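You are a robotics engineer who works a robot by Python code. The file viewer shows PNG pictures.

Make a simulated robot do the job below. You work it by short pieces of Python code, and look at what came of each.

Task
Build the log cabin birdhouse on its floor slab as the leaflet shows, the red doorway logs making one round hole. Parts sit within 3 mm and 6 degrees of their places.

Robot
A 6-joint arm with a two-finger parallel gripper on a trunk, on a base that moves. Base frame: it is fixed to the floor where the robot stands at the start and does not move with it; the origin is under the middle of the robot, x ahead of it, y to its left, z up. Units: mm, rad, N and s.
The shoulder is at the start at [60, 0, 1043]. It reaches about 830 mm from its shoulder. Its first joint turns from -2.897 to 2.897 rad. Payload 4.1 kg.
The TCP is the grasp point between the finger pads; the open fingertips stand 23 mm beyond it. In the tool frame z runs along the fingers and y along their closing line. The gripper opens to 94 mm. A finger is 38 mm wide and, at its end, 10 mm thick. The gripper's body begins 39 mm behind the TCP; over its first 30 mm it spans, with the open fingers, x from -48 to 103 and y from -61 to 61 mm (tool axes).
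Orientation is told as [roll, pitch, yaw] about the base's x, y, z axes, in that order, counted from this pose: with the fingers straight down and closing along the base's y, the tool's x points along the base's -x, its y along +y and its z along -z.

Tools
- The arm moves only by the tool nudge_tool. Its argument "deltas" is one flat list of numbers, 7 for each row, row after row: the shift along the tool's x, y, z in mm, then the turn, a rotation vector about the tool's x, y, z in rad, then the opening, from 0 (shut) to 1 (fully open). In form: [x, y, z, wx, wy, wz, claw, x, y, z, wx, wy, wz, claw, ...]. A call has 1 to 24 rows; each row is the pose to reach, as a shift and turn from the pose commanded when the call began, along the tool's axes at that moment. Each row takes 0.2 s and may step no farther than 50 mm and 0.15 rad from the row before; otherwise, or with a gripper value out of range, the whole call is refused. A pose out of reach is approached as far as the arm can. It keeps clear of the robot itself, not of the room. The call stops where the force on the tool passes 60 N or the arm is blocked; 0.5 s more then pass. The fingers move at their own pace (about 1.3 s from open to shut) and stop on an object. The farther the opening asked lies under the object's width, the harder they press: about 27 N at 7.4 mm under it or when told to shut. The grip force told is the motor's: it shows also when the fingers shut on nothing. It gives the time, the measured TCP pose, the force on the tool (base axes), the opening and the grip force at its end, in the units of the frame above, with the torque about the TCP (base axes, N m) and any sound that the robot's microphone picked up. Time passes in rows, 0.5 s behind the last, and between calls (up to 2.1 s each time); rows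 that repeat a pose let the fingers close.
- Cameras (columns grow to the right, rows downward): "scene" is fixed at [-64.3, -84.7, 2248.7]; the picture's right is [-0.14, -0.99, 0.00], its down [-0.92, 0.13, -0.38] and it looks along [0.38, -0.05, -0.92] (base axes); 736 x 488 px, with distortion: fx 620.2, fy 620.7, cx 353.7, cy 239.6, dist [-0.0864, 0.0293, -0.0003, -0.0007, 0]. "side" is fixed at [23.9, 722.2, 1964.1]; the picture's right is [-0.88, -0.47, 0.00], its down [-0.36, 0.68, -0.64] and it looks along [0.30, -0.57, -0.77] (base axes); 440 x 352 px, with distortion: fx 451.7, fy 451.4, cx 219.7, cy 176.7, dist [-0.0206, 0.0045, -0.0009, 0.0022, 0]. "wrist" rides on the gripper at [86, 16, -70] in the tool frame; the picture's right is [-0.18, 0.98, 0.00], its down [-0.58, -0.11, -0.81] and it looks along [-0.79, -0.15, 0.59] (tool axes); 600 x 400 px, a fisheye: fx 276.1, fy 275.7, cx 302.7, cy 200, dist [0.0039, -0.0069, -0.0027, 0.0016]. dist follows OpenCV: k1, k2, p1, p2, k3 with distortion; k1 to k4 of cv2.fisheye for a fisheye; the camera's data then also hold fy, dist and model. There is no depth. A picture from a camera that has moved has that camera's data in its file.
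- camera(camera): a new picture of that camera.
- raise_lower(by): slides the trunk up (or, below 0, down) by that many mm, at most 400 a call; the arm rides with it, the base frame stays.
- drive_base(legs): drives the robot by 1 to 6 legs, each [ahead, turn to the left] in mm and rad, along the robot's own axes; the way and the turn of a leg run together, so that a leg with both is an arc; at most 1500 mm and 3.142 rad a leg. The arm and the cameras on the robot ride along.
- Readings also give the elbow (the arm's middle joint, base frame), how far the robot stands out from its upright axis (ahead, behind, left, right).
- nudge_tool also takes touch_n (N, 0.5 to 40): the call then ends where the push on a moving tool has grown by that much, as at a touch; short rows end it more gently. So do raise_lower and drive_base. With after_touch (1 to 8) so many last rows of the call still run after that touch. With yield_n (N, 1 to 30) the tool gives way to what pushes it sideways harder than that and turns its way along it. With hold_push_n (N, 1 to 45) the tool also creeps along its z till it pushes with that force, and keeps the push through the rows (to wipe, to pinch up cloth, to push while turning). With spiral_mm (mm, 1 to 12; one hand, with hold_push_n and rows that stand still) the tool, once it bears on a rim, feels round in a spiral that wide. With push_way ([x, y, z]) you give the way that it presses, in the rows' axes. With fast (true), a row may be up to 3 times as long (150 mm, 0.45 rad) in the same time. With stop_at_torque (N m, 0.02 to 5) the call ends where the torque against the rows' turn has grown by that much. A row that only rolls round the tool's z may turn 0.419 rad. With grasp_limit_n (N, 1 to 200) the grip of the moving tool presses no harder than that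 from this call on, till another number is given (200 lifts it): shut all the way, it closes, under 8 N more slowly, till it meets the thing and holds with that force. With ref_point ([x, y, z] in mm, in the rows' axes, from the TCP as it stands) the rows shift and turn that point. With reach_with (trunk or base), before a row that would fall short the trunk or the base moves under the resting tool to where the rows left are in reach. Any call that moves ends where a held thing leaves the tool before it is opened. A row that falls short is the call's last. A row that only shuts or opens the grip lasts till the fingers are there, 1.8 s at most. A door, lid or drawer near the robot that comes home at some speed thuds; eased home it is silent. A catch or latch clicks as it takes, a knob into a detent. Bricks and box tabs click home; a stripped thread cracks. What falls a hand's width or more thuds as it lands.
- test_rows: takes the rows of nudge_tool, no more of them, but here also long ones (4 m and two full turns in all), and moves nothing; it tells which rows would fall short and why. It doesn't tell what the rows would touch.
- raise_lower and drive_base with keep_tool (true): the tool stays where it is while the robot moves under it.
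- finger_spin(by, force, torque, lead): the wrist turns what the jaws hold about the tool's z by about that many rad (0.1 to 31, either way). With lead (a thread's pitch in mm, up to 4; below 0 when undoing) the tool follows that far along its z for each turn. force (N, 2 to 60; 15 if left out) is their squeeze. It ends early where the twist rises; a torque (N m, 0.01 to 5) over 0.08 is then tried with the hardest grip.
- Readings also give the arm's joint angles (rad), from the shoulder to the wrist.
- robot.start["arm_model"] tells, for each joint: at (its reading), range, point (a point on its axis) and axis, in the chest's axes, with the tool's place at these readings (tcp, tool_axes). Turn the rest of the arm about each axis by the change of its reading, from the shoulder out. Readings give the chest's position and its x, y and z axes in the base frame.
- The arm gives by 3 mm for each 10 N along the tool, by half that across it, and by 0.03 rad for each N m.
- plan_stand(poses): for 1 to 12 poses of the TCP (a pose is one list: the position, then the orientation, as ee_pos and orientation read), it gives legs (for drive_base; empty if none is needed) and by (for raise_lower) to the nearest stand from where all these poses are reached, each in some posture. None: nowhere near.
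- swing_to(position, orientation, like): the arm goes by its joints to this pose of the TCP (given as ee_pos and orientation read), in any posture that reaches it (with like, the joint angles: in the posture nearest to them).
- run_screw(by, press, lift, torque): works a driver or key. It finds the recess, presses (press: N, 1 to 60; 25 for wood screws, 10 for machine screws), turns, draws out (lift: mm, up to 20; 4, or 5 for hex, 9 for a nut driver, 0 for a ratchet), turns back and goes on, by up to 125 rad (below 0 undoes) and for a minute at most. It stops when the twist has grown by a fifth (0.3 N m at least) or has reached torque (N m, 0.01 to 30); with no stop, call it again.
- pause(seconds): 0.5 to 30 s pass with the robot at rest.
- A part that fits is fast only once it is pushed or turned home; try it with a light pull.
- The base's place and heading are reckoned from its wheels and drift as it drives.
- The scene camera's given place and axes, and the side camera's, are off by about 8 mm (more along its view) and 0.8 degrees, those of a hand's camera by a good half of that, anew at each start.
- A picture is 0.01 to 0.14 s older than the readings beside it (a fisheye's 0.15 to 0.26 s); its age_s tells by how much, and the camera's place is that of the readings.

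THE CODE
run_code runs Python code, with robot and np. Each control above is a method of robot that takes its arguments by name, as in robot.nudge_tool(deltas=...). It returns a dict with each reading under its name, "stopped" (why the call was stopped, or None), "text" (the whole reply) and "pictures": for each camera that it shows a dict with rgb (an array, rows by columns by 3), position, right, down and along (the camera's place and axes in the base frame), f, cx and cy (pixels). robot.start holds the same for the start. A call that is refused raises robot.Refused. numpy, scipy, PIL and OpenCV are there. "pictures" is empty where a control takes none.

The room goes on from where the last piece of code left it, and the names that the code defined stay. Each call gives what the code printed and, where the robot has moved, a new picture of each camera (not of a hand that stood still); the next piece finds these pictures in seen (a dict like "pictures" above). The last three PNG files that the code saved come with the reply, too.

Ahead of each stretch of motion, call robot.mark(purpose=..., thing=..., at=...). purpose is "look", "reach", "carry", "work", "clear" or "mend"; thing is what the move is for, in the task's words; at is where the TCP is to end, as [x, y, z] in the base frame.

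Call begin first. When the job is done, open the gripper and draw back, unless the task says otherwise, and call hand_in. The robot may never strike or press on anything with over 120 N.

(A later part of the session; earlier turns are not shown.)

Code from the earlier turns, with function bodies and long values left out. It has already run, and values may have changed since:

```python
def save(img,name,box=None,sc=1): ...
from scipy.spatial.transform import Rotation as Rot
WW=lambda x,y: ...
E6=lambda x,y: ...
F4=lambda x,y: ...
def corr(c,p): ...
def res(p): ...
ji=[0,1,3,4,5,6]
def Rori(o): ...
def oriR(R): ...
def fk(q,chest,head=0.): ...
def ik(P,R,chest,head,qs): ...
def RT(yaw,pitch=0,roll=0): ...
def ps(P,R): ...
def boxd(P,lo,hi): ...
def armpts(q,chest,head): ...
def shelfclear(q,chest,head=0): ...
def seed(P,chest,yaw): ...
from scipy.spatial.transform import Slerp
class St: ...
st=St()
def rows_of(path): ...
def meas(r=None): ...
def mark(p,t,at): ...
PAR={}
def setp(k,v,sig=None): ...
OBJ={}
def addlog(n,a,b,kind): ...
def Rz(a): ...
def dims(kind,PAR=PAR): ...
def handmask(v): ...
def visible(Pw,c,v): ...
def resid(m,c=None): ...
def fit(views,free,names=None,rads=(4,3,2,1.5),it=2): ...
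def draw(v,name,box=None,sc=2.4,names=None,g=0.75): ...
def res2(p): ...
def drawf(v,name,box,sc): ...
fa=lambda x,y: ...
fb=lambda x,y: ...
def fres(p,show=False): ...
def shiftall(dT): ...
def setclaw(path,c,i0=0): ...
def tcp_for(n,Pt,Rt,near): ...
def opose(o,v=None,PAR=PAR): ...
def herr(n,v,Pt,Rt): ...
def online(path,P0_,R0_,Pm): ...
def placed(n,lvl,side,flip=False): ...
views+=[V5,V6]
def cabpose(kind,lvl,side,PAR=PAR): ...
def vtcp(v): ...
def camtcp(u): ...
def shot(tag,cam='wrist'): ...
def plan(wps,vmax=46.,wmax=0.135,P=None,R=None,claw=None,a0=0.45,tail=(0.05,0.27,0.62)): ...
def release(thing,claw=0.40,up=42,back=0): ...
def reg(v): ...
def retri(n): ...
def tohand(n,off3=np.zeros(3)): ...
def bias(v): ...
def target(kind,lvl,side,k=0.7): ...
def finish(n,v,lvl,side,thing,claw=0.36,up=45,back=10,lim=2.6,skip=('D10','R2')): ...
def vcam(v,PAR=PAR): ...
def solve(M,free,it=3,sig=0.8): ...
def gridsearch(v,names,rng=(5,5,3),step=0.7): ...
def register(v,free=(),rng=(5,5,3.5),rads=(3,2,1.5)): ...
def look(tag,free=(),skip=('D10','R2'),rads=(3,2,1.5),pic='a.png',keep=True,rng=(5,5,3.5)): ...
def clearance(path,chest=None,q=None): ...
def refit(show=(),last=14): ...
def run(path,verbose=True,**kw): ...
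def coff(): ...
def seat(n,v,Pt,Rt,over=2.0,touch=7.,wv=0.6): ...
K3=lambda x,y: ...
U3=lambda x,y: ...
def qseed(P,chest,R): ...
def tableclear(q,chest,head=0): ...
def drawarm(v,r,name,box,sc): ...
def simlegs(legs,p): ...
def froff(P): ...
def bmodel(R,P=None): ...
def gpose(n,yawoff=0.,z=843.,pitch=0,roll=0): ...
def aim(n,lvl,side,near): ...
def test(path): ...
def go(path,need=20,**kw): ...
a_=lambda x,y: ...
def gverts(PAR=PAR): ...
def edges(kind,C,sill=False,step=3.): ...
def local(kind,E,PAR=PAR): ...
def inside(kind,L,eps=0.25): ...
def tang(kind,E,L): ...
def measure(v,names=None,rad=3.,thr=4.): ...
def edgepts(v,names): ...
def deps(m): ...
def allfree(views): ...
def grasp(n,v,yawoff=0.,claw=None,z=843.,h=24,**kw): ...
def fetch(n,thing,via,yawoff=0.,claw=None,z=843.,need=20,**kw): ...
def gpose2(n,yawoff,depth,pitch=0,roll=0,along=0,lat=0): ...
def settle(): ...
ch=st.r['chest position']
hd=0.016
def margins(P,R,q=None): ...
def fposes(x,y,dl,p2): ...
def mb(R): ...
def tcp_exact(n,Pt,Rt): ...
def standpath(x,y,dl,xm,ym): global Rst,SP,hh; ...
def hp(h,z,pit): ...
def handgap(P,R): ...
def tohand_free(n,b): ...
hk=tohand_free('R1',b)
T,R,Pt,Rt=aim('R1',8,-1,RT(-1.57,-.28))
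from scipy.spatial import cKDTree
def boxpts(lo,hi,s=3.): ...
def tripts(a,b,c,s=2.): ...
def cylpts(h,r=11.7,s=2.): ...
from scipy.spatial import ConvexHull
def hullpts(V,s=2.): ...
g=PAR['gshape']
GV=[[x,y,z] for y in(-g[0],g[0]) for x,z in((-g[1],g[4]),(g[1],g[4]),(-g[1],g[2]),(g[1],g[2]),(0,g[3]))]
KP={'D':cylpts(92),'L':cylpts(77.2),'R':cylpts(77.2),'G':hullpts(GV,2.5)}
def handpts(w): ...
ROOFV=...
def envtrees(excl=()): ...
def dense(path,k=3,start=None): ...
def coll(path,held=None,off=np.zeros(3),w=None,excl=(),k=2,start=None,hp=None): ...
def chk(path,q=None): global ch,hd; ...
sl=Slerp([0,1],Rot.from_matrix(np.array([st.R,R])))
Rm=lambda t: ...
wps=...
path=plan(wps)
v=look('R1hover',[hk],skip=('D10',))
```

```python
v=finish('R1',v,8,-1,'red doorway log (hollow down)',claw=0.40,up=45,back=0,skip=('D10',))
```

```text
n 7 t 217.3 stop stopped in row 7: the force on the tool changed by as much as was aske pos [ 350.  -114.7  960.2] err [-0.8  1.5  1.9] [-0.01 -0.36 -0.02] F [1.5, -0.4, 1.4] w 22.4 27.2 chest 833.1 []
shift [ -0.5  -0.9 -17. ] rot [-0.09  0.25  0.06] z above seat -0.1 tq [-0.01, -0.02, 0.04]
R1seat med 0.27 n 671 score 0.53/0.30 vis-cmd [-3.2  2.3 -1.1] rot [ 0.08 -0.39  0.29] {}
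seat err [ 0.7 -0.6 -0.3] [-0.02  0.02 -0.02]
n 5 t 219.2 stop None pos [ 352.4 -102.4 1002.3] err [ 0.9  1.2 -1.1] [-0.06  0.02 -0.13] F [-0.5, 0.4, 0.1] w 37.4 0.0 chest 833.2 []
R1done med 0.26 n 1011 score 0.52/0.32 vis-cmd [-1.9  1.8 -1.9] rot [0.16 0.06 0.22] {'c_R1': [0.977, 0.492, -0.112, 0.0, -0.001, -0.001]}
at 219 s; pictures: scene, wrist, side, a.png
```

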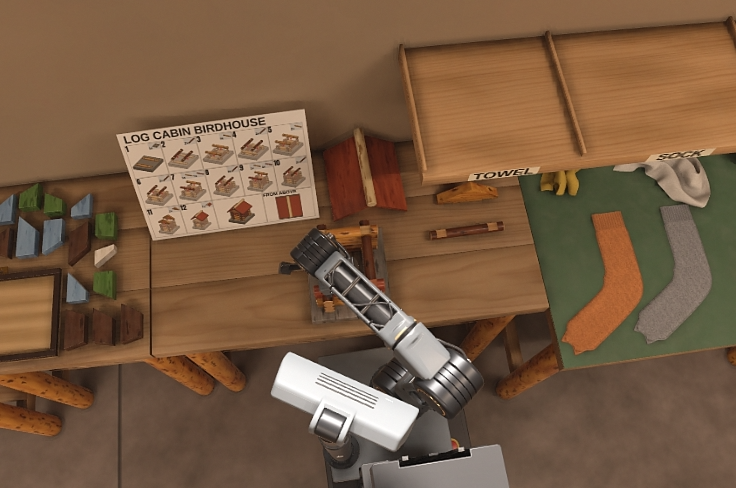

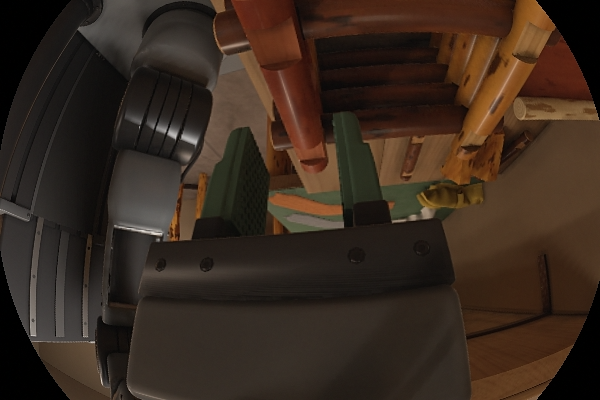

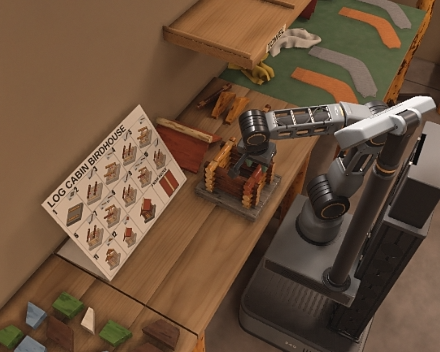

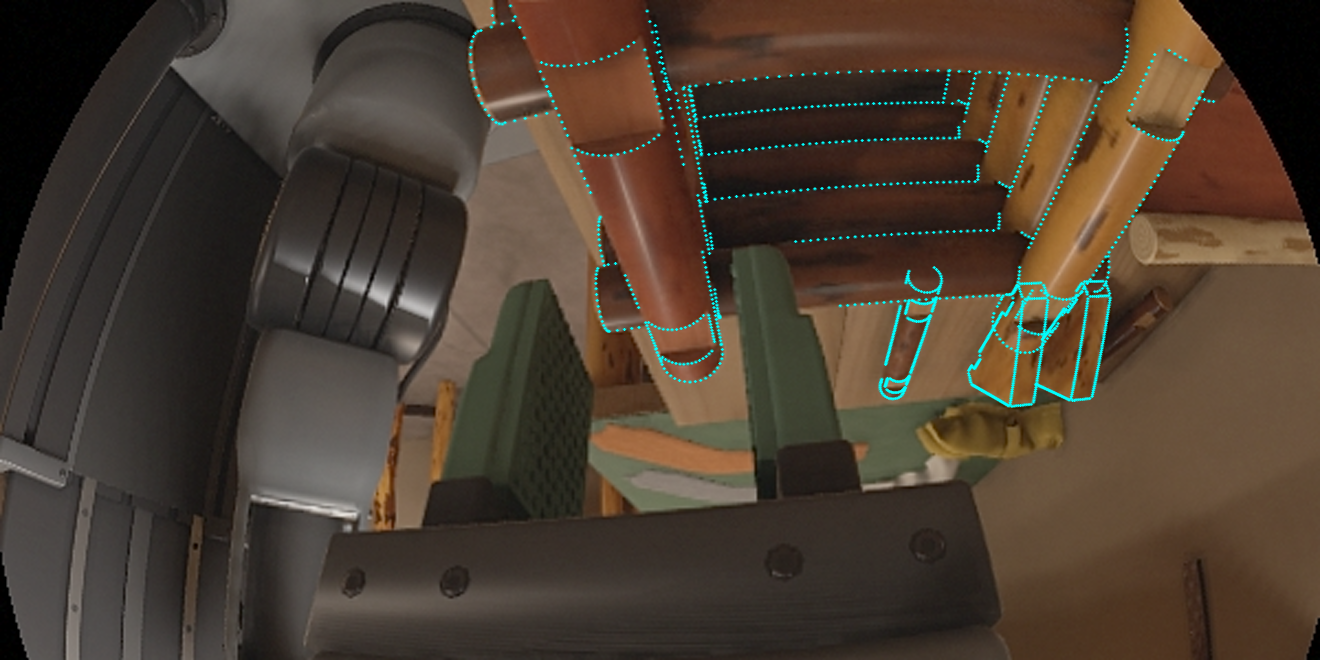

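```python
G,Rg=gpose('D9',-np.pi);b=bmodel(Rg,G);print(G,b,coff(),froff(G))
G=G-b
via=lambda G,Rg:[([398,-195,1000],RT(-1.57,-.18),0.48),([402,-290,975],RT(-1.57,-.08),None),([425,-400,905],Rg,None)]
path=plan(via(G,Rg)+[(G+[-14,0,34],Rg,None),(G+[-2,0,19],Rg,None),(G,Rg,None)],tail=(.1,.3,.45,.7))
print(len(path),test(path));chk(path);print(coll(path,off=b))
```

```text
[ 490.931 -428.582  843.   ] [ 0.181  1.573 -0.351] [ 0.462  0.595 -0.548] [-1.064 -2.648  0.033]
13 every row is in reach
[ 364 -120 1003] [-0.56 -0.36  1.93 -0.22  1.72  2.15] {'e': np.float64(0.0), 'jl': 0.29, 'elb': 43, 'shelf': 173, 'tab': 70}
[ 385 -154 1002] [-0.39 -0.36  1.93 -0.21  1.66  1.97] {'e': np.float64(0.0), 'jl': 0.34, 'elb': 36, 'shelf': 130, 'tab': 70}
[ 398 -196 1000] [-0.19 -0.37  1.94 -0.18  1.61  1.76] {'e': np.float64(0.0), 'jl': 0.4, 'elb': 28, 'shelf': 83, 'tab': 70}
[ 400 -240  992] [ 0.02 -0.39  1.97 -0.13  1.55  1.57] {'e': np.float64(0.0), 'jl': 0.45, 'elb': 23, 'shelf': 44, 'tab': 70}
[ 402 -282  978] [ 0.21 -0.37  2.   -0.09  1.5   1.38] {'e': np.float64(0.0), 'jl': 0.51, 'elb': 30, 'shelf': 20, 'tab': 70}
[ 405 -323  959] [ 0.37 -0.32  2.01 -0.06  1.43  1.21] {'e': np.float64(0.0), 'jl': 0.56, 'elb': 49, 'shelf': 20, 'tab': 70}
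[ 411 -360  935] [ 0.5  -0.24  2.01 -0.03  1.35  1.09] {'e': np.float64(0.0), 'jl': 0.55, 'elb': 74, 'shelf': 26, 'tab': 70}
[ 422 -395  909] [ 0.59 -0.13  1.99 -0.    1.28  0.98] {'e': np.float64(0.0), 'jl': 0.58, 'elb': 103, 'shelf': 39, 'tab': 70}
[ 451 -422  891] [0.61 0.01 1.9  0.   1.23 0.96] {'e': np.float64(0.0), 'jl': 0.66, 'elb': 139, 'shelf': 44, 'tab': 70}
[ 477 -430  877] [0.59 0.1  1.84 0.   1.21 0.98] {'e': np.float64(0.0), 'jl': 0.73, 'elb': 163, 'shelf': 46, 'tab': 70}
[ 489 -430  861] [0.57 0.14 1.83 0.   1.17 1.  ] {'e': np.float64(0.0), 'jl': 0.73, 'elb': 175, 'shelf': 52, 'tab': 69}
[ 491 -430  848] [0.57 0.16 1.85 0.   1.13 1.  ] {'e': np.float64(0.0), 'jl': 0.72, 'elb': 180, 'shelf': 60, 'tab': 55}
[ 491 -430  843] [0.57 0.17 1.86 0.   1.12 1.  ] {'e': np.float64(0.0), 'jl': 0.71, 'elb': 181, 'shelf': 62, 'tab': 51}
R1:25 R1:23 R1:22 R1:22 R1:23 R1:25 R1:24 R1:34 - - - - - - - - - D9:28 D9:21 D9:15 D9:11 D9:11 D9:10 table:7 table:5 table:3
at 219 s; pictures: scene, wrist, side
```

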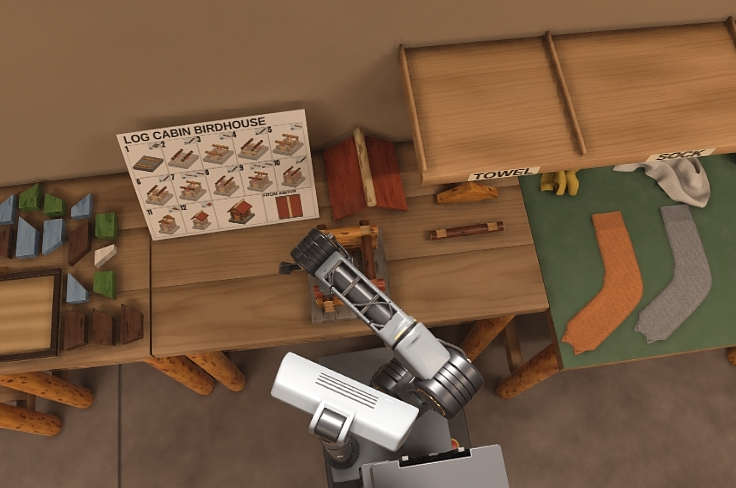

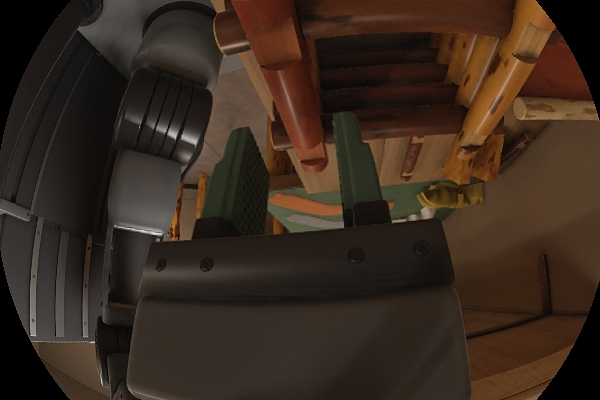

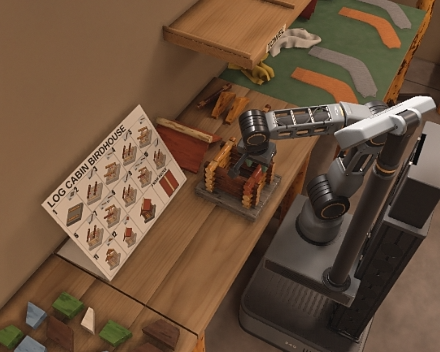

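```python
via=lambda G,Rg:[([396,-195,1000],RT(-1.57,-.22),0.48),([391,-290,968],RT(-1.57,-.16),None),([418,-400,900],Rg,None)]
G[2]=844
path=plan(via(G,Rg)+[(G+[-14,0,34],Rg,None),(G+[-2,0,19],Rg,None),(G,Rg,None)],tail=(.1,.3,.45,.7))
chk(path);print(coll(path,off=b))
mark('reach','dark log',G)
r=go(path+[(G,Rg,0.0)],need=28);hk=tohand('D9',b)
v=look('D9grasp',[hk],skip=('D10',))
```

```text
[ 364 -120 1003] [-0.57 -0.36  1.93 -0.22  1.73  2.15] {'e': np.float64(0.0), 'jl': 0.28, 'elb': 44, 'shelf': 173, 'tab': 70}
[ 385 -154 1002] [-0.4  -0.36  1.93 -0.23  1.67  1.98] {'e': np.float64(0.0), 'jl': 0.34, 'elb': 38, 'shelf': 132, 'tab': 70}
[ 396 -198 1000] [-0.21 -0.38  1.95 -0.21  1.62  1.78] {'e': np.float64(0.0), 'jl': 0.39, 'elb': 28, 'shelf': 87, 'tab': 70}
[ 394 -241  989] [-0.02 -0.41  2.   -0.19  1.55  1.6 ] {'e': np.float64(0.0), 'jl': 0.45, 'elb': 17, 'shelf': 54, 'tab': 70}
[ 391 -283  971] [ 0.17 -0.41  2.05 -0.16  1.47  1.42] {'e': np.float64(0.0), 'jl': 0.51, 'elb': 17, 'shelf': 34, 'tab': 70}
[ 393 -323  951] [ 0.35 -0.36  2.07 -0.11  1.39  1.24] {'e': np.float64(0.0), 'jl': 0.49, 'elb': 35, 'shelf': 34, 'tab': 70}
[ 401 -361  927] [ 0.5  -0.27  2.07 -0.06  1.31  1.09] {'e': np.float64(0.0), 'jl': 0.5, 'elb': 64, 'shelf': 40, 'tab': 70}
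[ 416 -396  903] [ 0.6  -0.14  2.02 -0.01  1.26  0.97] {'e': np.float64(0.0), 'jl': 0.54, 'elb': 100, 'shelf': 48, 'tab': 70}
[ 449 -422  889] [0.61 0.   1.91 0.   1.23 0.96] {'e': np.float64(0.0), 'jl': 0.65, 'elb': 138, 'shelf': 47, 'tab': 70}
[ 477 -430  878] [0.59 0.1  1.84 0.   1.21 0.98] {'e': np.float64(0.0), 'jl': 0.73, 'elb': 163, 'shelf': 45, 'tab': 70}
[ 489 -430  862] [0.57 0.14 1.83 0.   1.17 1.  ] {'e': np.float64(0.0), 'jl': 0.74, 'elb': 175, 'shelf': 52, 'tab': 69}
[ 491 -430  849] [0.57 0.16 1.85 0.   1.13 1.  ] {'e': np.float64(0.0), 'jl': 0.72, 'elb': 180, 'shelf': 60, 'tab': 56}
[ 491 -430  844] [0.57 0.17 1.86 0.   1.12 1.  ] {'e': np.float64(0.0), 'jl': 0.71, 'elb': 181, 'shelf': 62, 'tab': 52}
R1:25 R1:23 R1:22 R1:22 R1:22 R1:24 R1:21 R1:33 - - - - - - - - D9:39 D9:27 D9:20 D9:16 D9:12 D9:12 D9:10 table:8 table:6 table:4
n 14 t 223.2 stop None pos [ 489.4 -428.5  845.9] err [-1.3  1.7  1.9] [-0.23 -0.17 -0.27] F [0.1, 0.6, 1.5] w 22.1 27.6 chest 833.2 []
D9grasp med 0.24 n 306 score 0.47/0.23 vis-cmd [-2.9  1.5  0.9] rot [-0.15 -0.17  0.07] {'h_D9_79': [0.383, -0.042, 16.749, -0.001, -0.0, -0.002]}
at 223 s; pictures: scene, wrist, side, a.png
```

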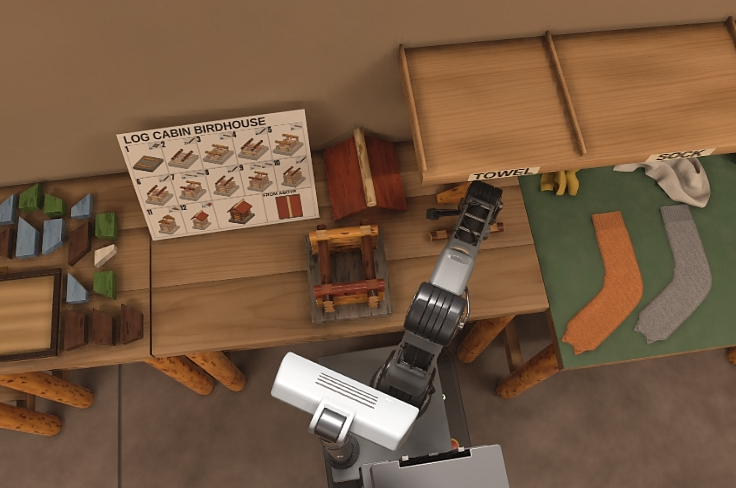

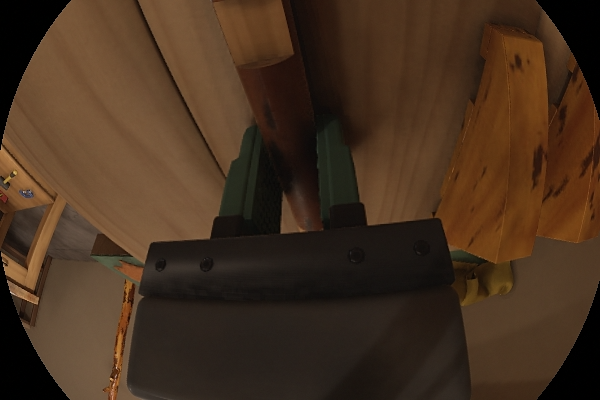

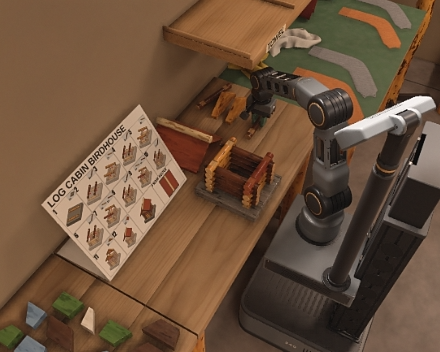

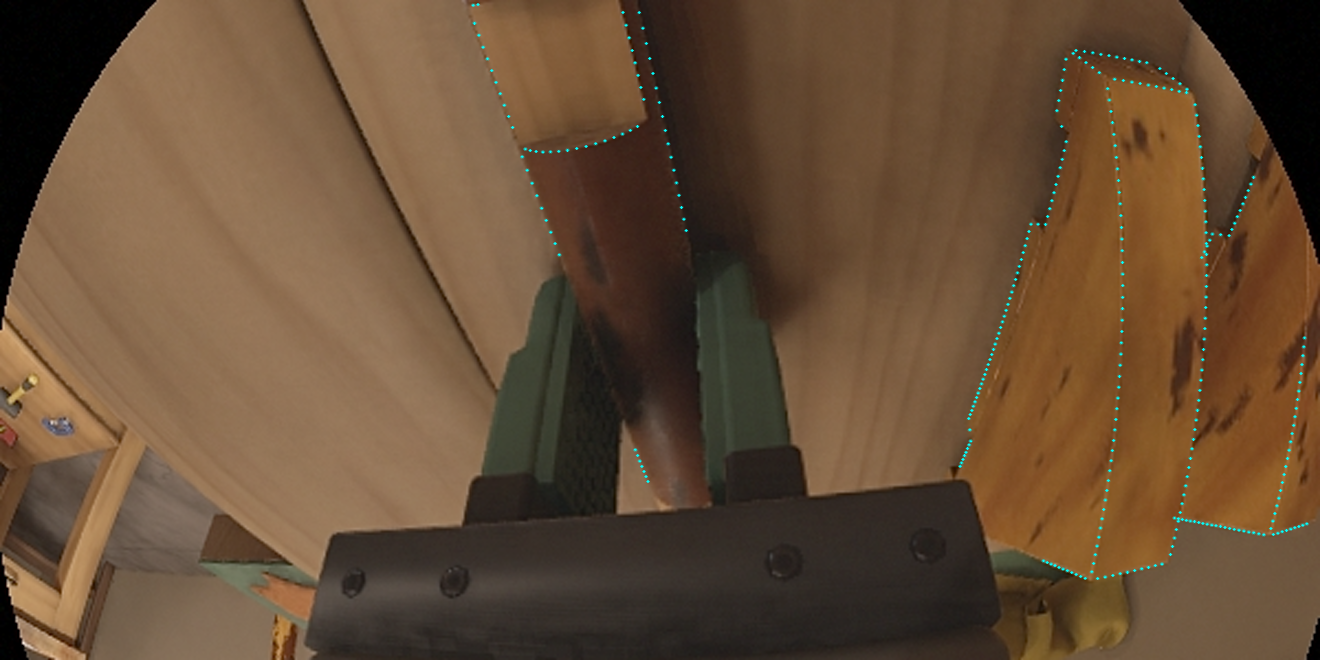

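```python
T,R,Pt,Rt=aim('D9',9,1,RT(0));print(T,Pt)
wps=[(st.P+[-5,0,24],st.R,None),([425,-400,905],RT(-1.15,0,0),None),([392,-300,965],RT(-.45),None),([398,-232,1003],RT(-.1),None),([412,-110,1008],R,None),(T+[0,0,17],R,None)]
path=plan(wps);print(len(path),test(path));chk(path);print(coll(path,'D9'))
```

```text
[420.828 -68.478 970.865] [413.829 -69.623 954.152]
18 every row is in reach
[ 487 -430  864] [0.57 0.14 1.83 0.   1.17 0.99] {'e': np.float64(0.0), 'jl': 0.73, 'elb': 173, 'shelf': 51, 'tab': 70}
[ 472 -427  882] [0.59 0.08 1.85 0.   1.22 0.87] {'e': np.float64(0.0), 'jl': 0.72, 'elb': 157, 'shelf': 44, 'tab': 70}
[ 448 -417  893] [ 0.6  -0.01  1.92  0.    1.24  0.73] {'e': np.float64(0.0), 'jl': 0.65, 'elb': 134, 'shelf': 44, 'tab': 70}
[ 428 -403  902] [ 0.6  -0.09  1.97  0.    1.26  0.59] {'e': np.float64(0.0), 'jl': 0.59, 'elb': 113, 'shelf': 43, 'tab': 70}
[ 418 -390  913] [ 0.58 -0.15  2.    0.    1.3   0.48] {'e': np.float64(0.0), 'jl': 0.57, 'elb': 98, 'shelf': 38, 'tab': 70}
[ 409 -373  924] [ 0.55 -0.21  2.02  0.    1.33  0.38] {'e': np.float64(0.0), 'jl': 0.55, 'elb': 82, 'shelf': 36, 'tab': 70}
[ 401 -354  935] [ 0.51 -0.27  2.04  0.    1.37  0.29] {'e': np.float64(0.0), 'jl': 0.53, 'elb': 66, 'shelf': 34, 'tab': 70}
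[ 396 -334  946] [ 0.46 -0.32  2.05  0.    1.41  0.21] {'e': np.float64(0.0), 'jl': 0.52, 'elb': 51, 'shelf': 33, 'tab': 70}
[ 392 -312  958] [ 0.39 -0.36  2.04  0.    1.45  0.14] {'e': np.float64(0.0), 'jl': 0.52, 'elb': 38, 'shelf': 32, 'tab': 70}
[ 392 -290  972] [ 0.31 -0.38  2.02  0.    1.5   0.09] {'e': np.float64(0.0), 'jl': 0.51, 'elb': 29, 'shelf': 29, 'tab': 70}
[ 394 -266  990] [ 0.21 -0.39  1.98  0.    1.55  0.05] {'e': np.float64(0.0), 'jl': 0.45, 'elb': 24, 'shelf': 27, 'tab': 70}
[ 397 -238 1002] [ 0.1  -0.39  1.94  0.    1.59  0.03] {'e': np.float64(0.0), 'jl': 0.42, 'elb': 23, 'shelf': 34, 'tab': 70}
[ 402 -195 1006] [-0.07 -0.37  1.92  0.    1.6   0.15] {'e': np.float64(0.0), 'jl': 0.41, 'elb': 27, 'shelf': 60, 'tab': 70}
[ 407 -150 1007] [-0.23 -0.33  1.88 -0.    1.59  0.3 ] {'e': np.float64(0.0), 'jl': 0.41, 'elb': 41, 'shelf': 96, 'tab': 70}
[ 413 -105 1008] [-0.38 -0.27  1.83 -0.    1.58  0.42] {'e': np.float64(0.0), 'jl': 0.42, 'elb': 62, 'shelf': 135, 'tab': 70}
[418 -80 996] [-0.45 -0.23  1.82 -0.    1.54  0.49] {'e': np.float64(0.0), 'jl': 0.46, 'elb': 76, 'shelf': 153, 'tab': 70}
[420 -70 989] [-0.48 -0.21  1.83 -0.    1.52  0.51] {'e': np.float64(0.0), 'jl': 0.48, 'elb': 82, 'shelf': 160, 'tab': 70}
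[421 -68 988] [-0.48 -0.2   1.83 -0.    1.52  0.52] {'e': np.float64(0.0), 'jl': 0.49, 'elb': 83, 'shelf': 161, 'tab': 70}
table:14/table:9 table:24/table:19 table:33/table:28 -/table:37 -/- -/- -/- -/- -/- -/- -/- -/- -/- -/- -/- -/- -/- -/- -/- -/- -/- -/- -/- -/R1:36 -/R1:25 -/L5:23 -/L5:24 -/L5:25 -/L5:25 -/L5:25 D1:37/L5:19 D1:31/L5:13 D1:28/L5:10 D1:26/L5:7 D1:25/L5:6 D1:24/L5:5
at 223 s; pictures: scene, wrist, side
```

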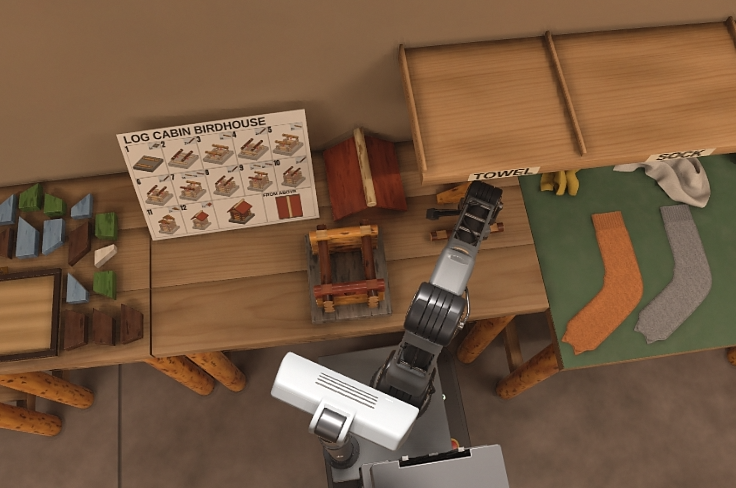

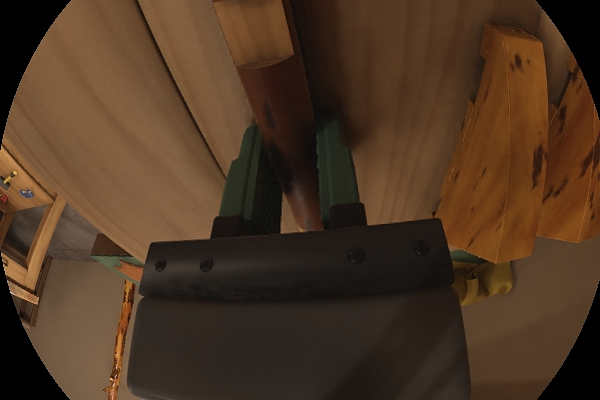

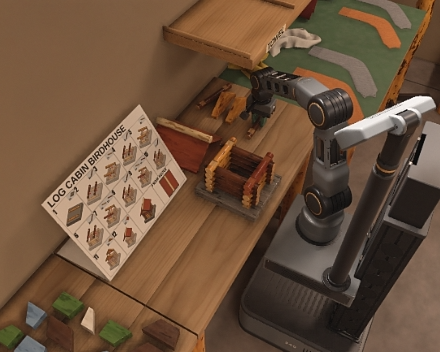

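```python
mark('carry','dark log',T)
r=go(path)
v=look('D9hover',[hk],skip=('D10',))
print(herr('D9',v,Pt,Rt), bias(v), bmodel(st.R))
```

```text
n 18 t 227.3 stop None pos [419.7 -68.1 986.5] err [-1.1  0.4 -1.4] [ 0.01 -0.21 -0.31] F [0.4, -0.4, -0.9] w 22.1 27.2 chest 833.2 []
D9hover med 0.25 n 836 score 0.52/0.29 vis-cmd [-7.  -1.6 -0.2] rot [ 0.01 -0.07 -0.04] {'h_D9_79': [0.611, 0.019, 16.147, -0.001, -0.0, -0.001]}
(array([  0.596,   0.411, -17.328]), array([-0.001,  0.002,  0.007]), array([413.233, -70.035, 971.48 ])) [-7.007 -1.59  -0.237] [-6.86  -1.197 -0.253]
at 227 s; pictures: scene, wrist, side, a.png
```

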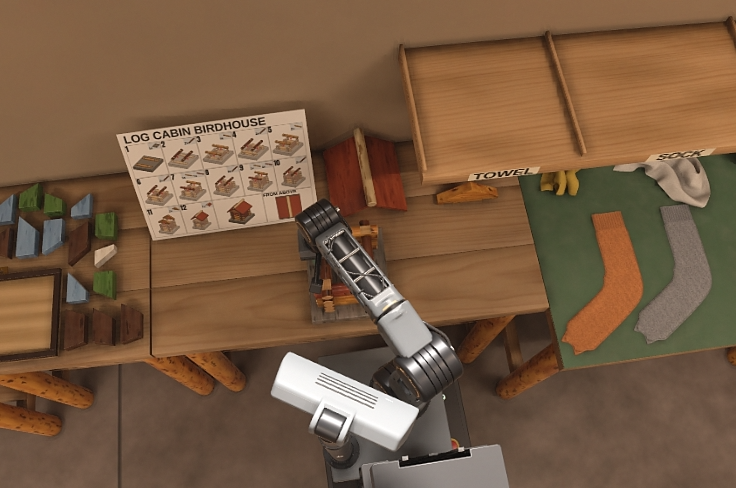

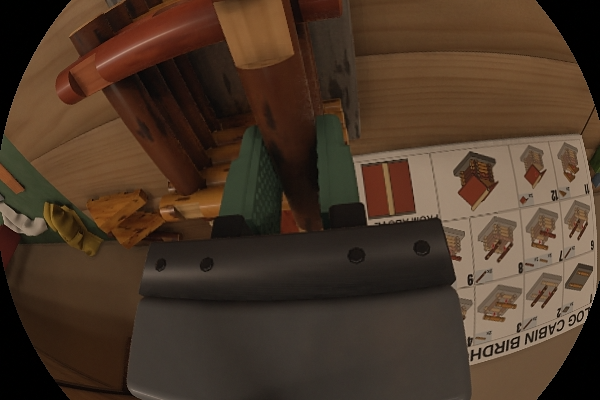

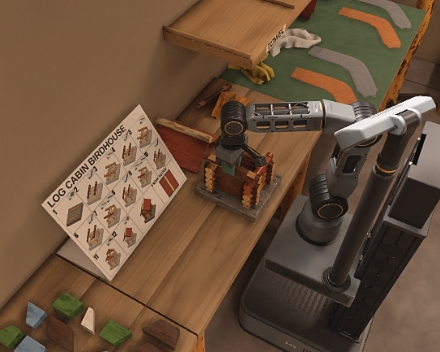

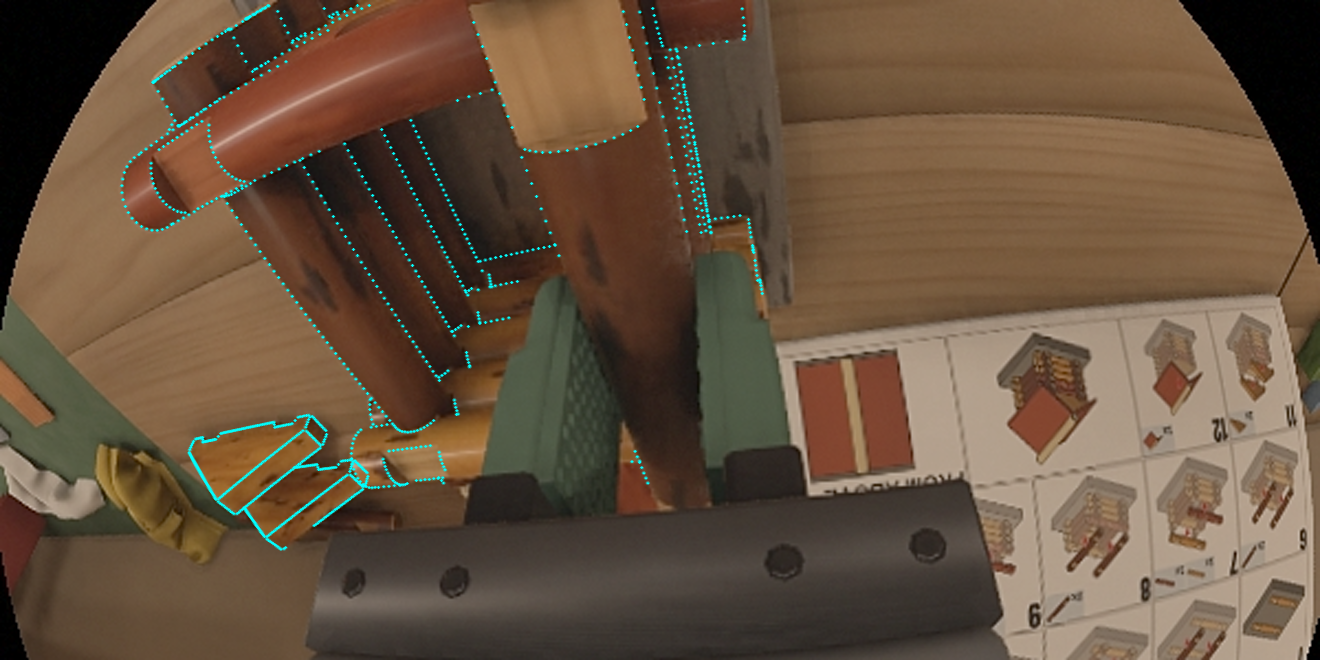

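```python
v=finish('D9',v,9,1,'dark log',claw=0.40,up=40,back=8,skip=('D10',))
```

```text
n 7 t 228.9 stop None pos [419.9 -67.1 971.7] err [-1.5  1.1  3.2] [-0.08 -0.39 -0.13] F [0.1, -0.1, 4.9] w 22.1 27.6 chest 833.3 []
shift [  0.5   0.2 -17.3] rot [-0.03  0.07  0.27] z above seat 1.2 tq [-0.03, 0.1, 0.0]
D9seat med 0.28 n 785 score 0.52/0.28 vis-cmd [-7.1 -1.2  2.5] rot [-0.04 -0.1   0.16] {}
seat err [ 0.2 -0.2 -0.7] [ 0.04  0.07 -0.08]
n 5 t 231.0 stop None pos [ 413.4  -65.8 1008.8] err [-0.   2.2  0.2] [-0.2  -0.39 -0.13] F [0.7, 0.1, 0.6] w 38.2 0.0 chest 833.2 []
D9done med 0.28 n 983 score 0.49/0.31 vis-cmd [-5.2 -1.4 -3.8] rot [-0.01 -0.14  0.14] {'c_D9': [-0.589, 0.712, 0.025, 0.005, 0.0, 0.002]}
at 231 s; pictures: scene, wrist, side, a.png
```

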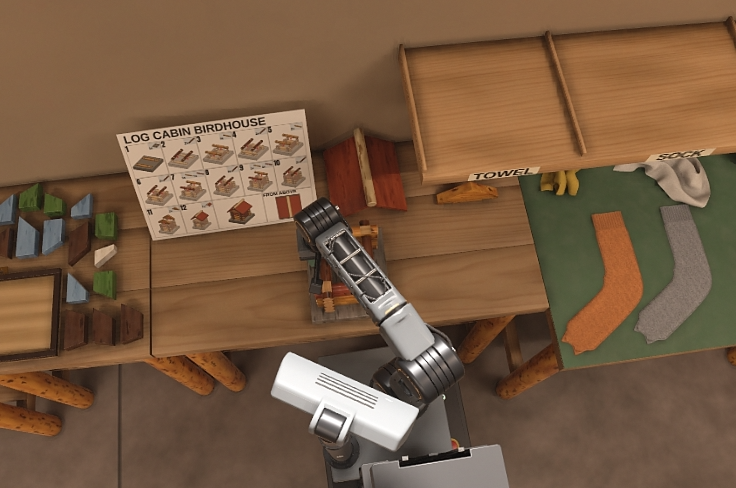

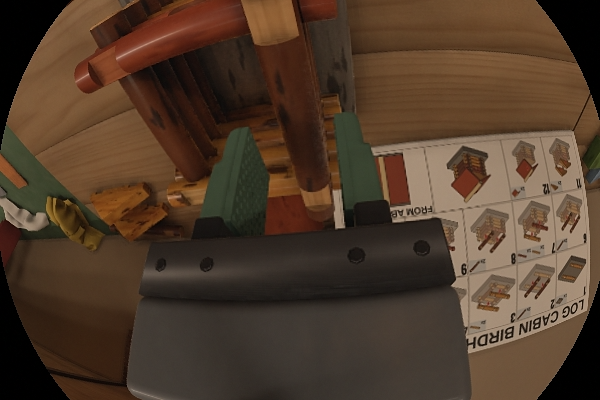

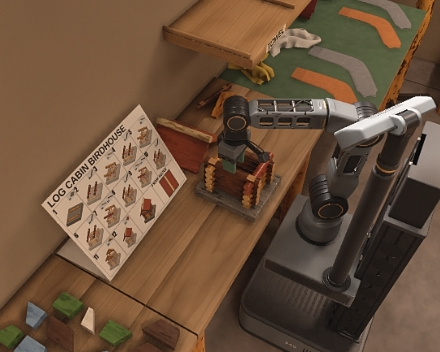

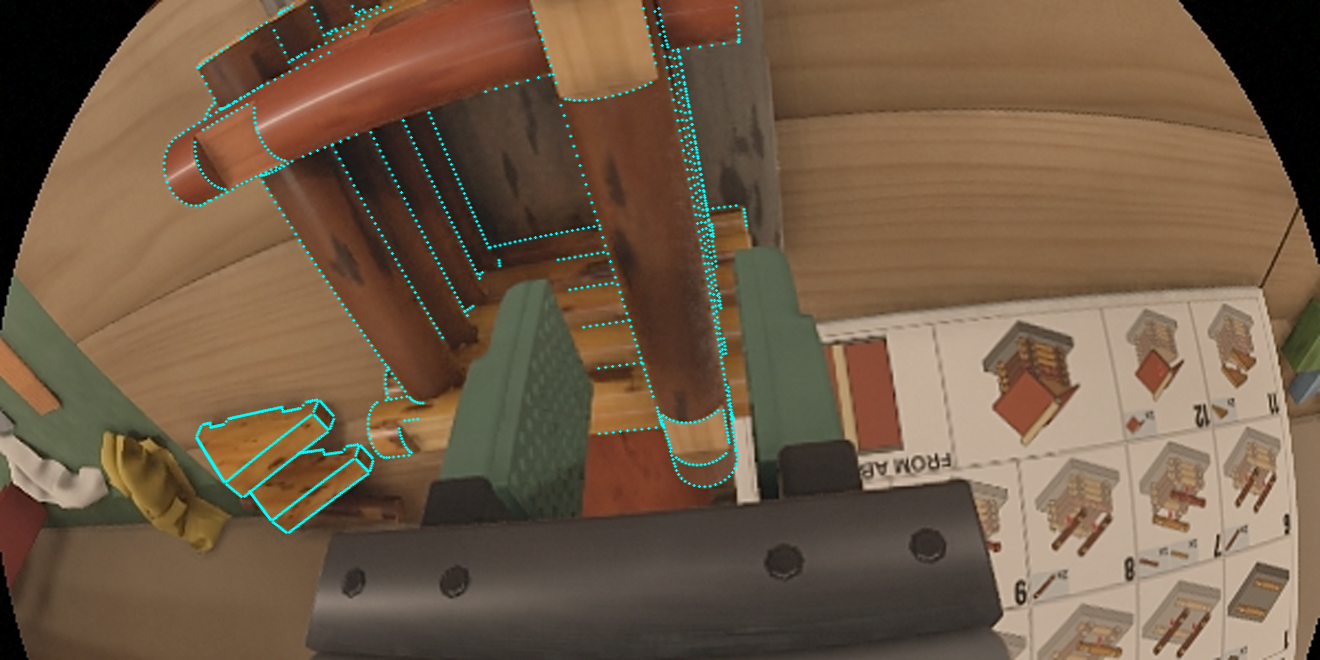

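```python
refit(('G1','G2','D10','gshape','slab','fr','mount'))
cand=[]
for u in views:
    if 'D10' not in u['objs']: continue
    sk=u.get('skip',());u['skip']=()
    try: M=measure(u,['D10'],3.)
    except Exception as e: M=[]
    u['skip']=sk
    if M:
        c=vcam(u);cand.append((u,len(M[0]['uv']),np.linalg.norm(c['position']-opose(OBJ['D10'])[0])))
for u,n,d in cand: print(u['tag'],u['cam'],n,int(d),u.get('frame'),u.get('skip'))
```

```text
G1 [ 586.319 -449.145    1.566] [0.78  0.761 0.002]
G2 [ 646.833 -450.15     1.567] [0.819 0.801 0.003]
D10 [ 702.256 -471.898    1.338] [0.876 0.861 0.003]
gshape [ 11.231  78.037   1.863  56.654 -11.735] [0.034 0.163 0.128 0.116 0.128]
slab [ 413.589 -120.545  846.951   -0.018] [0.615 0.619 0.708 0.001]
fr [-2.121 -3.147 -0.61   0.     0.     0.005] [0.71  0.7   0.603 0.001 0.001 0.001]
mount [ 2.83   0.583 -0.172  0.     0.003 -0.   ] [0.678 0.486 0.29  0.003 0.002 0.002]
D7hover wrist 65 907 None ('D10', 'R1', 'R2', 'L1', 'L2', 'L3', 'L4', 'L5', 'D8', 'D9')
start side 94 1780 None ()
D7over wrist 14 514 None ('D10', 'R2')
D7seat wrist 16 513 None ('D10', 'R2')
D6over wrist 43 584 None ('D10', 'R2')
D6seat wrist 44 578 None ('D10', 'R2')
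D6done wrist 27 595 None ('D10', 'R2')
L0over wrist 58 507 None ('D10', 'R2', 'L4', 'L5', 'D9', 'L1', 'L2', 'L3')
L0done wrist 46 523 None ('D10', 'R2', 'L4', 'L5', 'D9', 'L1', 'L2', 'L3')
L1over wrist 92 574 None ('D10', 'R2', 'L4', 'L5', 'D9', 'L2', 'L3')
L1done wrist 57 588 None ('D10', 'R2', 'L4', 'L5', 'D9', 'L2', 'L3')
D5over wrist 4 523 None ('D10', 'R2')
D4over wrist 31 589 None ('D10', 'R2')
D4done wrist 32 606 None ('D10', 'R2')
L2over wrist 43 515 None ('D10', 'R2', 'L4', 'L5', 'D9', 'L3')
L2done wrist 34 533 None ('D10', 'R2', 'L4', 'L5', 'D9', 'L3')
L3over wrist 89 580 None ('D10', 'R2', 'L4', 'L5', 'D9')
L3done wrist 55 596 None ('D10', 'R2', 'L4', 'L5', 'D9')
D2over wrist 31 597 None ('D10', 'R2')
D2done wrist 38 612 None ('D10', 'R2')
R2hover wrist 30 291 fr ('D10',)
R2over wrist 6 513 fr ('D10', 'L4', 'L5', 'D9')
R2over wrist 100 586 fr ('D10', 'L4', 'L5', 'D9')
R2done wrist 62 597 fr ('D10', 'L4', 'L5', 'D9')
L4over wrist 40 523 fr ('D10', 'L5', 'D9', 'G1', 'G2')
L4done wrist 6 541 fr ('D10', 'L5', 'D9', 'G1', 'G2')
D1over wrist 11 604 fr ('D10',)
D1done wrist 20 616 fr ('D10',)
D8done wrist 18 556 fr ('D10',)
L5hover wrist 100 232 fr ()
L5hover2 wrist 102 230 fr ()
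L5grip wrist 29 208 fr ()
L5over wrist 36 540 fr ('D10', 'D9', 'G1', 'G2')
L5done wrist 54 559 fr ('D10', 'D9', 'G1', 'G2')
R1hover wrist 54 603 fr ('D10',)
R1done wrist 56 620 fr ('D10',)
D9grasp wrist 5 254 fr ('D10',)
D9hover wrist 21 614 fr ('D10',)
D9done wrist 45 624 fr ('D10',)
at 231 s; pictures: none, as the robot has not moved
```

```python
u=[u for u in views if u['tag']=='L5hover2'][0]
draw(u,'a.png',(300,0,600,300),4)
best=[]
chk([]) 
q0=np.array([0.4,0.7,1.0,0,1.4,1.4])
for along in (0,-10,-20,-28):
  for pitch in (0,-.15,-.3,.15):
    for roll in (0,.1,-.1):
      G,Rg=gpose2('D10',-np.pi,16.5,pitch,roll,along)
      q,m=margins(G,Rg,q0)
      c=coll([(G,Rg,.4)],k=1,start=(G,Rg,.4),excl=('D10',))
      E=envtrees(('D10',));W=G+handpts(38)@Rg.T
      print(along,pitch,roll,G.round(0),q.round(2),m,'G2 %.0f wall %.0f tab %.1f'%(E['G2'].query(W)[0].min(),772-W[:,0].max(),W[:,2].min()-817))
```

```text
0 0 0 [ 702. -472.  845.] [-0.34  1.19  0.76  0.86  0.75  3.  ] {'e': np.float64(166.4), 'jl': 0.0, 'elb': 258, 'shelf': 79, 'tab': -5} G2 2 wall 7 tab 4.9
0 0 0.1 [ 704. -472.  845.] [-0.33  1.21  0.71  0.78  0.83  3.  ] {'e': np.float64(183.5), 'jl': 0.0, 'elb': 261, 'shelf': 79, 'tab': -5} G2 8 wall -5 tab 2.1
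0 0 -0.1 [ 701. -472.  845.] [-0.35  1.17  0.78  0.91  0.68  3.  ] {'e': np.float64(148.9), 'jl': 0.0, 'elb': 256, 'shelf': 79, 'tab': -4} G2 1 wall 13 tab 2.1
0 -0.15 0 [ 703. -470.  845.] [-0.38  1.16  0.82  0.85  0.58  3.  ] {'e': np.float64(171.3), 'jl': 0.0, 'elb': 255, 'shelf': 79, 'tab': -7} G2 2 wall 3 tab 2.1
0 -0.15 0.1 [ 704. -470.  845.] [-0.36  1.17  0.79  0.79  0.65  3.  ] {'e': np.float64(189.2), 'jl': 0.0, 'elb': 257, 'shelf': 79, 'tab': -8} G2 8 wall -11 tab -0.7
0 -0.15 -0.1 [ 701. -469.  845.] [-0.39  1.14  0.84  0.89  0.52  3.  ] {'e': np.float64(153.1), 'jl': 0.0, 'elb': 254, 'shelf': 78, 'tab': -6} G2 0 wall 11 tab -0.7
0 -0.3 0 [ 703. -467.  844.] [-0.42  1.13  0.88  0.85  0.39  3.  ] {'e': np.float64(176.4), 'jl': 0.0, 'elb': 253, 'shelf': 79, 'tab': -12} G2 2 wall -0 tab -0.4
0 -0.3 0.1 [ 705. -468.  844.] [-0.4   1.14  0.87  0.82  0.44  3.  ] {'e': np.float64(195.0), 'jl': 0.0, 'elb': 254, 'shelf': 80, 'tab': -14} G2 8 wall -16 tab -3.1
0 -0.3 -0.1 [ 702. -467.  844.] [-0.43  1.12  0.89  0.88  0.35  3.  ] {'e': np.float64(157.7), 'jl': 0.0, 'elb': 253, 'shelf': 79, 'tab': -9} G2 0 wall 9 tab -3.1
0 0.15 0 [ 702. -474.  845.] [-0.31  1.23  0.7   0.88  0.9   3.  ] {'e': np.float64(162.1), 'jl': 0.0, 'elb': 263, 'shelf': 81, 'tab': -5} G2 2 wall 9 tab 2.1
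0 0.15 0.1 [ 703. -475.  845.] [-0.3   1.25  0.64  0.8   0.99  3.  ] {'e': np.float64(178.2), 'jl': 0.0, 'elb': 267, 'shelf': 80, 'tab': -5} G2 9 wall 0 tab -0.7
0 0.15 -0.1 [ 700. -474.  845.] [-0.32  1.2   0.73  0.94  0.83  3.  ] {'e': np.float64(145.4), 'jl': 0.0, 'elb': 260, 'shelf': 81, 'tab': -4} G2 0 wall 16 tab -0.7
-10 0 0 [ 700. -482.  845.] [-0.32  1.2   0.73  0.83  0.77  3.  ] {'e': np.float64(165.6), 'jl': 0.0, 'elb': 258, 'shelf': 80, 'tab': -4} G2 2 wall 9 tab 4.9
-10 0 0.1 [ 702. -482.  845.] [-0.31  1.22  0.69  0.76  0.85  3.  ] {'e': np.float64(182.6), 'jl': 0.0, 'elb': 261, 'shelf': 79, 'tab': -3} G2 9 wall -3 tab 2.1
-10 0 -0.1 [ 698. -481.  845.] [-0.34  1.18  0.77  0.89  0.7   3.  ] {'e': np.float64(148.2), 'jl': 0.0, 'elb': 256, 'shelf': 80, 'tab': -3} G2 0 wall 16 tab 2.1
-10 -0.15 0 [ 701. -479.  845.] [-0.36  1.16  0.8   0.82  0.6   3.  ] {'e': np.float64(170.3), 'jl': 0.0, 'elb': 255, 'shelf': 79, 'tab': -6} G2 1 wall 5 tab 2.1
-10 -0.15 0.1 [ 702. -480.  845.] [-0.34  1.18  0.76  0.76  0.68  3.  ] {'e': np.float64(188.2), 'jl': 0.0, 'elb': 257, 'shelf': 79, 'tab': -6} G2 8 wall -9 tab -0.7
-10 -0.15 -0.1 [ 699. -479.  845.] [-0.37  1.15  0.82  0.87  0.54  3.  ] {'e': np.float64(152.2), 'jl': 0.0, 'elb': 253, 'shelf': 79, 'tab': -4} G2 0 wall 13 tab -0.7
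-10 -0.3 0 [ 701. -477.  844.] [-0.4   1.14  0.87  0.83  0.42  3.  ] {'e': np.float64(175.4), 'jl': 0.0, 'elb': 253, 'shelf': 80, 'tab': -10} G2 1 wall 2 tab -0.4
-10 -0.3 0.1 [ 703. -477.  844.] [-0.38  1.15  0.85  0.79  0.47  3.  ] {'e': np.float64(193.9), 'jl': 0.0, 'elb': 254, 'shelf': 80, 'tab': -12} G2 8 wall -14 tab -3.1
-10 -0.3 -0.1 [ 699. -477.  844.] [-0.41  1.13  0.88  0.85  0.37  3.  ] {'e': np.float64(156.8), 'jl': 0.0, 'elb': 252, 'shelf': 79, 'tab': -8} G2 0 wall 12 tab -3.1
-10 0.15 0 [ 699. -484.  845.] [-0.29  1.24  0.67  0.86  0.92  3.  ] {'e': np.float64(161.4), 'jl': 0.0, 'elb': 263, 'shelf': 82, 'tab': -4} G2 3 wall 12 tab 2.1
-10 0.15 0.1 [ 701. -484.  845.] [-0.28  1.26  0.61  0.77  1.01  3.  ] {'e': np.float64(177.4), 'jl': 0.0, 'elb': 267, 'shelf': 81, 'tab': -3} G2 8 wall 2 tab -0.7
-10 0.15 -0.1 [ 698. -484.  845.] [-0.3   1.21  0.71  0.92  0.85  3.  ] {'e': np.float64(144.9), 'jl': 0.0, 'elb': 260, 'shelf': 82, 'tab': -3} G2 0 wall 19 tab -0.7
-20 0 0 [ 698. -491.  845.] [-0.31  1.21  0.71  0.81  0.79  3.  ] {'e': np.float64(164.8), 'jl': 0.0, 'elb': 258, 'shelf': 81, 'tab': -2} G2 2 wall 11 tab 4.9
-20 0 0.1 [ 699. -492.  845.] [-0.29  1.23  0.66  0.73  0.88  3.  ] {'e': np.float64(181.7), 'jl': 0.0, 'elb': 262, 'shelf': 80, 'tab': -2} G2 6 wall -1 tab 2.1
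-20 0 -0.1 [ 696. -491.  845.] [-0.32  1.19  0.75  0.87  0.72  3.  ] {'e': np.float64(147.5), 'jl': 0.0, 'elb': 256, 'shelf': 81, 'tab': -2} G2 1 wall 18 tab 2.1
-20 -0.15 0 [ 698. -489.  845.] [-0.34  1.17  0.78  0.8   0.63  3.  ] {'e': np.float64(169.4), 'jl': 0.0, 'elb': 255, 'shelf': 80, 'tab': -4} G2 1 wall 8 tab 2.1
-20 -0.15 0.1 [ 700. -489.  845.] [-0.32  1.19  0.74  0.73  0.7   3.  ] {'e': np.float64(187.1), 'jl': 0.0, 'elb': 257, 'shelf': 80, 'tab': -4} G2 7 wall -6 tab -0.7
-20 -0.15 -0.1 [ 697. -489.  845.] [-0.35  1.16  0.8   0.84  0.57  3.  ] {'e': np.float64(151.3), 'jl': 0.0, 'elb': 253, 'shelf': 80, 'tab': -3} G2 0 wall 16 tab -0.7
-20 -0.3 0 [ 699. -487.  844.] [-0.38  1.15  0.85  0.8   0.44  3.  ] {'e': np.float64(174.4), 'jl': 0.0, 'elb': 253, 'shelf': 81, 'tab': -9} G2 1 wall 5 tab -0.4
-20 -0.3 0.1 [ 700. -487.  844.] [-0.36  1.16  0.83  0.76  0.5   3.  ] {'e': np.float64(192.8), 'jl': 0.0, 'elb': 254, 'shelf': 81, 'tab': -10} G2 7 wall -12 tab -3.1
-20 -0.3 -0.1 [ 697. -486.  844.] [-0.39  1.14  0.86  0.83  0.4   3.  ] {'e': np.float64(155.8), 'jl': 0.0, 'elb': 252, 'shelf': 80, 'tab': -7} G2 0 wall 14 tab -3.1
-20 0.15 0 [ 697. -494.  845.] [-0.28  1.25  0.65  0.83  0.94  3.  ] {'e': np.float64(160.8), 'jl': 0.0, 'elb': 263, 'shelf': 83, 'tab': -3} G2 4 wall 14 tab 2.1
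-20 0.15 0.1 [ 699. -494.  845.] [-0.27  1.27  0.59  0.75  1.03  3.  ] {'e': np.float64(176.7), 'jl': 0.0, 'elb': 267, 'shelf': 82, 'tab': -2} G2 6 wall 5 tab -0.7
-20 0.15 -0.1 [ 695. -493.  845.] [-0.29  1.22  0.69  0.91  0.87  3.  ] {'e': np.float64(144.4), 'jl': 0.0, 'elb': 260, 'shelf': 83, 'tab': -2} G2 0 wall 21 tab -0.7
-28 0 0 [ 696. -499.  845.] [-0.29  1.21  0.69  0.79  0.81  3.  ] {'e': np.float64(164.2), 'jl': 0.0, 'elb': 259, 'shelf': 82, 'tab': -1} G2 2 wall 13 tab 4.9
-28 0 0.1 [ 697. -500.  845.] [-0.28  1.24  0.64  0.71  0.9   3.  ] {'e': np.float64(180.9), 'jl': 0.0, 'elb': 262, 'shelf': 81, 'tab': 0} G2 5 wall 1 tab 2.1
-28 0 -0.1 [ 694. -499.  845.] [-0.3   1.2   0.73  0.85  0.74  3.  ] {'e': np.float64(146.9), 'jl': 0.0, 'elb': 256, 'shelf': 82, 'tab': -1} G2 0 wall 20 tab 2.1
-28 -0.15 0 [ 696. -497.  845.] [-0.32  1.18  0.76  0.78  0.65  3.  ] {'e': np.float64(168.6), 'jl': 0.0, 'elb': 255, 'shelf': 81, 'tab': -3} G2 1 wall 9 tab 2.1
-28 -0.15 0.1 [ 698. -497.  845.] [-0.31  1.2   0.72  0.71  0.73  3.  ] {'e': np.float64(186.3), 'jl': 0.0, 'elb': 257, 'shelf': 80, 'tab': -3} G2 5 wall -5 tab -0.7
-28 -0.15 -0.1 [ 695. -496.  845.] [-0.34  1.17  0.79  0.83  0.58  3.  ] {'e': np.float64(150.6), 'jl': 0.0, 'elb': 254, 'shelf': 81, 'tab': -2} G2 0 wall 18 tab -0.7
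-28 -0.3 0 [ 697. -494.  844.] [-0.36  1.15  0.83  0.78  0.46  3.  ] {'e': np.float64(173.5), 'jl': 0.0, 'elb': 253, 'shelf': 81, 'tab': -7} G2 1 wall 6 tab -0.4
-28 -0.3 0.1 [ 699. -495.  844.] [-0.34  1.16  0.81  0.73  0.53  3.  ] {'e': np.float64(191.9), 'jl': 0.0, 'elb': 254, 'shelf': 81, 'tab': -8} G2 5 wall -10 tab -3.1
-28 -0.3 -0.1 [ 695. -494.  844.] [-0.37  1.14  0.84  0.81  0.41  3.  ] {'e': np.float64(155.0), 'jl': 0.0, 'elb': 252, 'shelf': 81, 'tab': -5} G2 0 wall 16 tab -3.1
-28 0.15 0 [ 695. -502.  845.] [-0.26  1.25  0.63  0.82  0.96  3.  ] {'e': np.float64(160.3), 'jl': 0.0, 'elb': 263, 'shelf': 84, 'tab': -2} G2 2 wall 16 tab 2.1
-28 0.15 0.1 [ 697. -502.  845.] [-0.26  1.28  0.57  0.73  1.05  3.  ] {'e': np.float64(176.0), 'jl': 0.0, 'elb': 268, 'shelf': 83, 'tab': 0} G2 5 wall 6 tab -0.7
-28 0.15 -0.1 [ 694. -501.  845.] [-0.27  1.23  0.68  0.89  0.88  3.  ] {'e': np.float64(144.0), 'jl': 0.0, 'elb': 260, 'shelf': 84, 'tab': -1} G2 1 wall 23 tab -0.7
at 231 s; pictures: a.png
```

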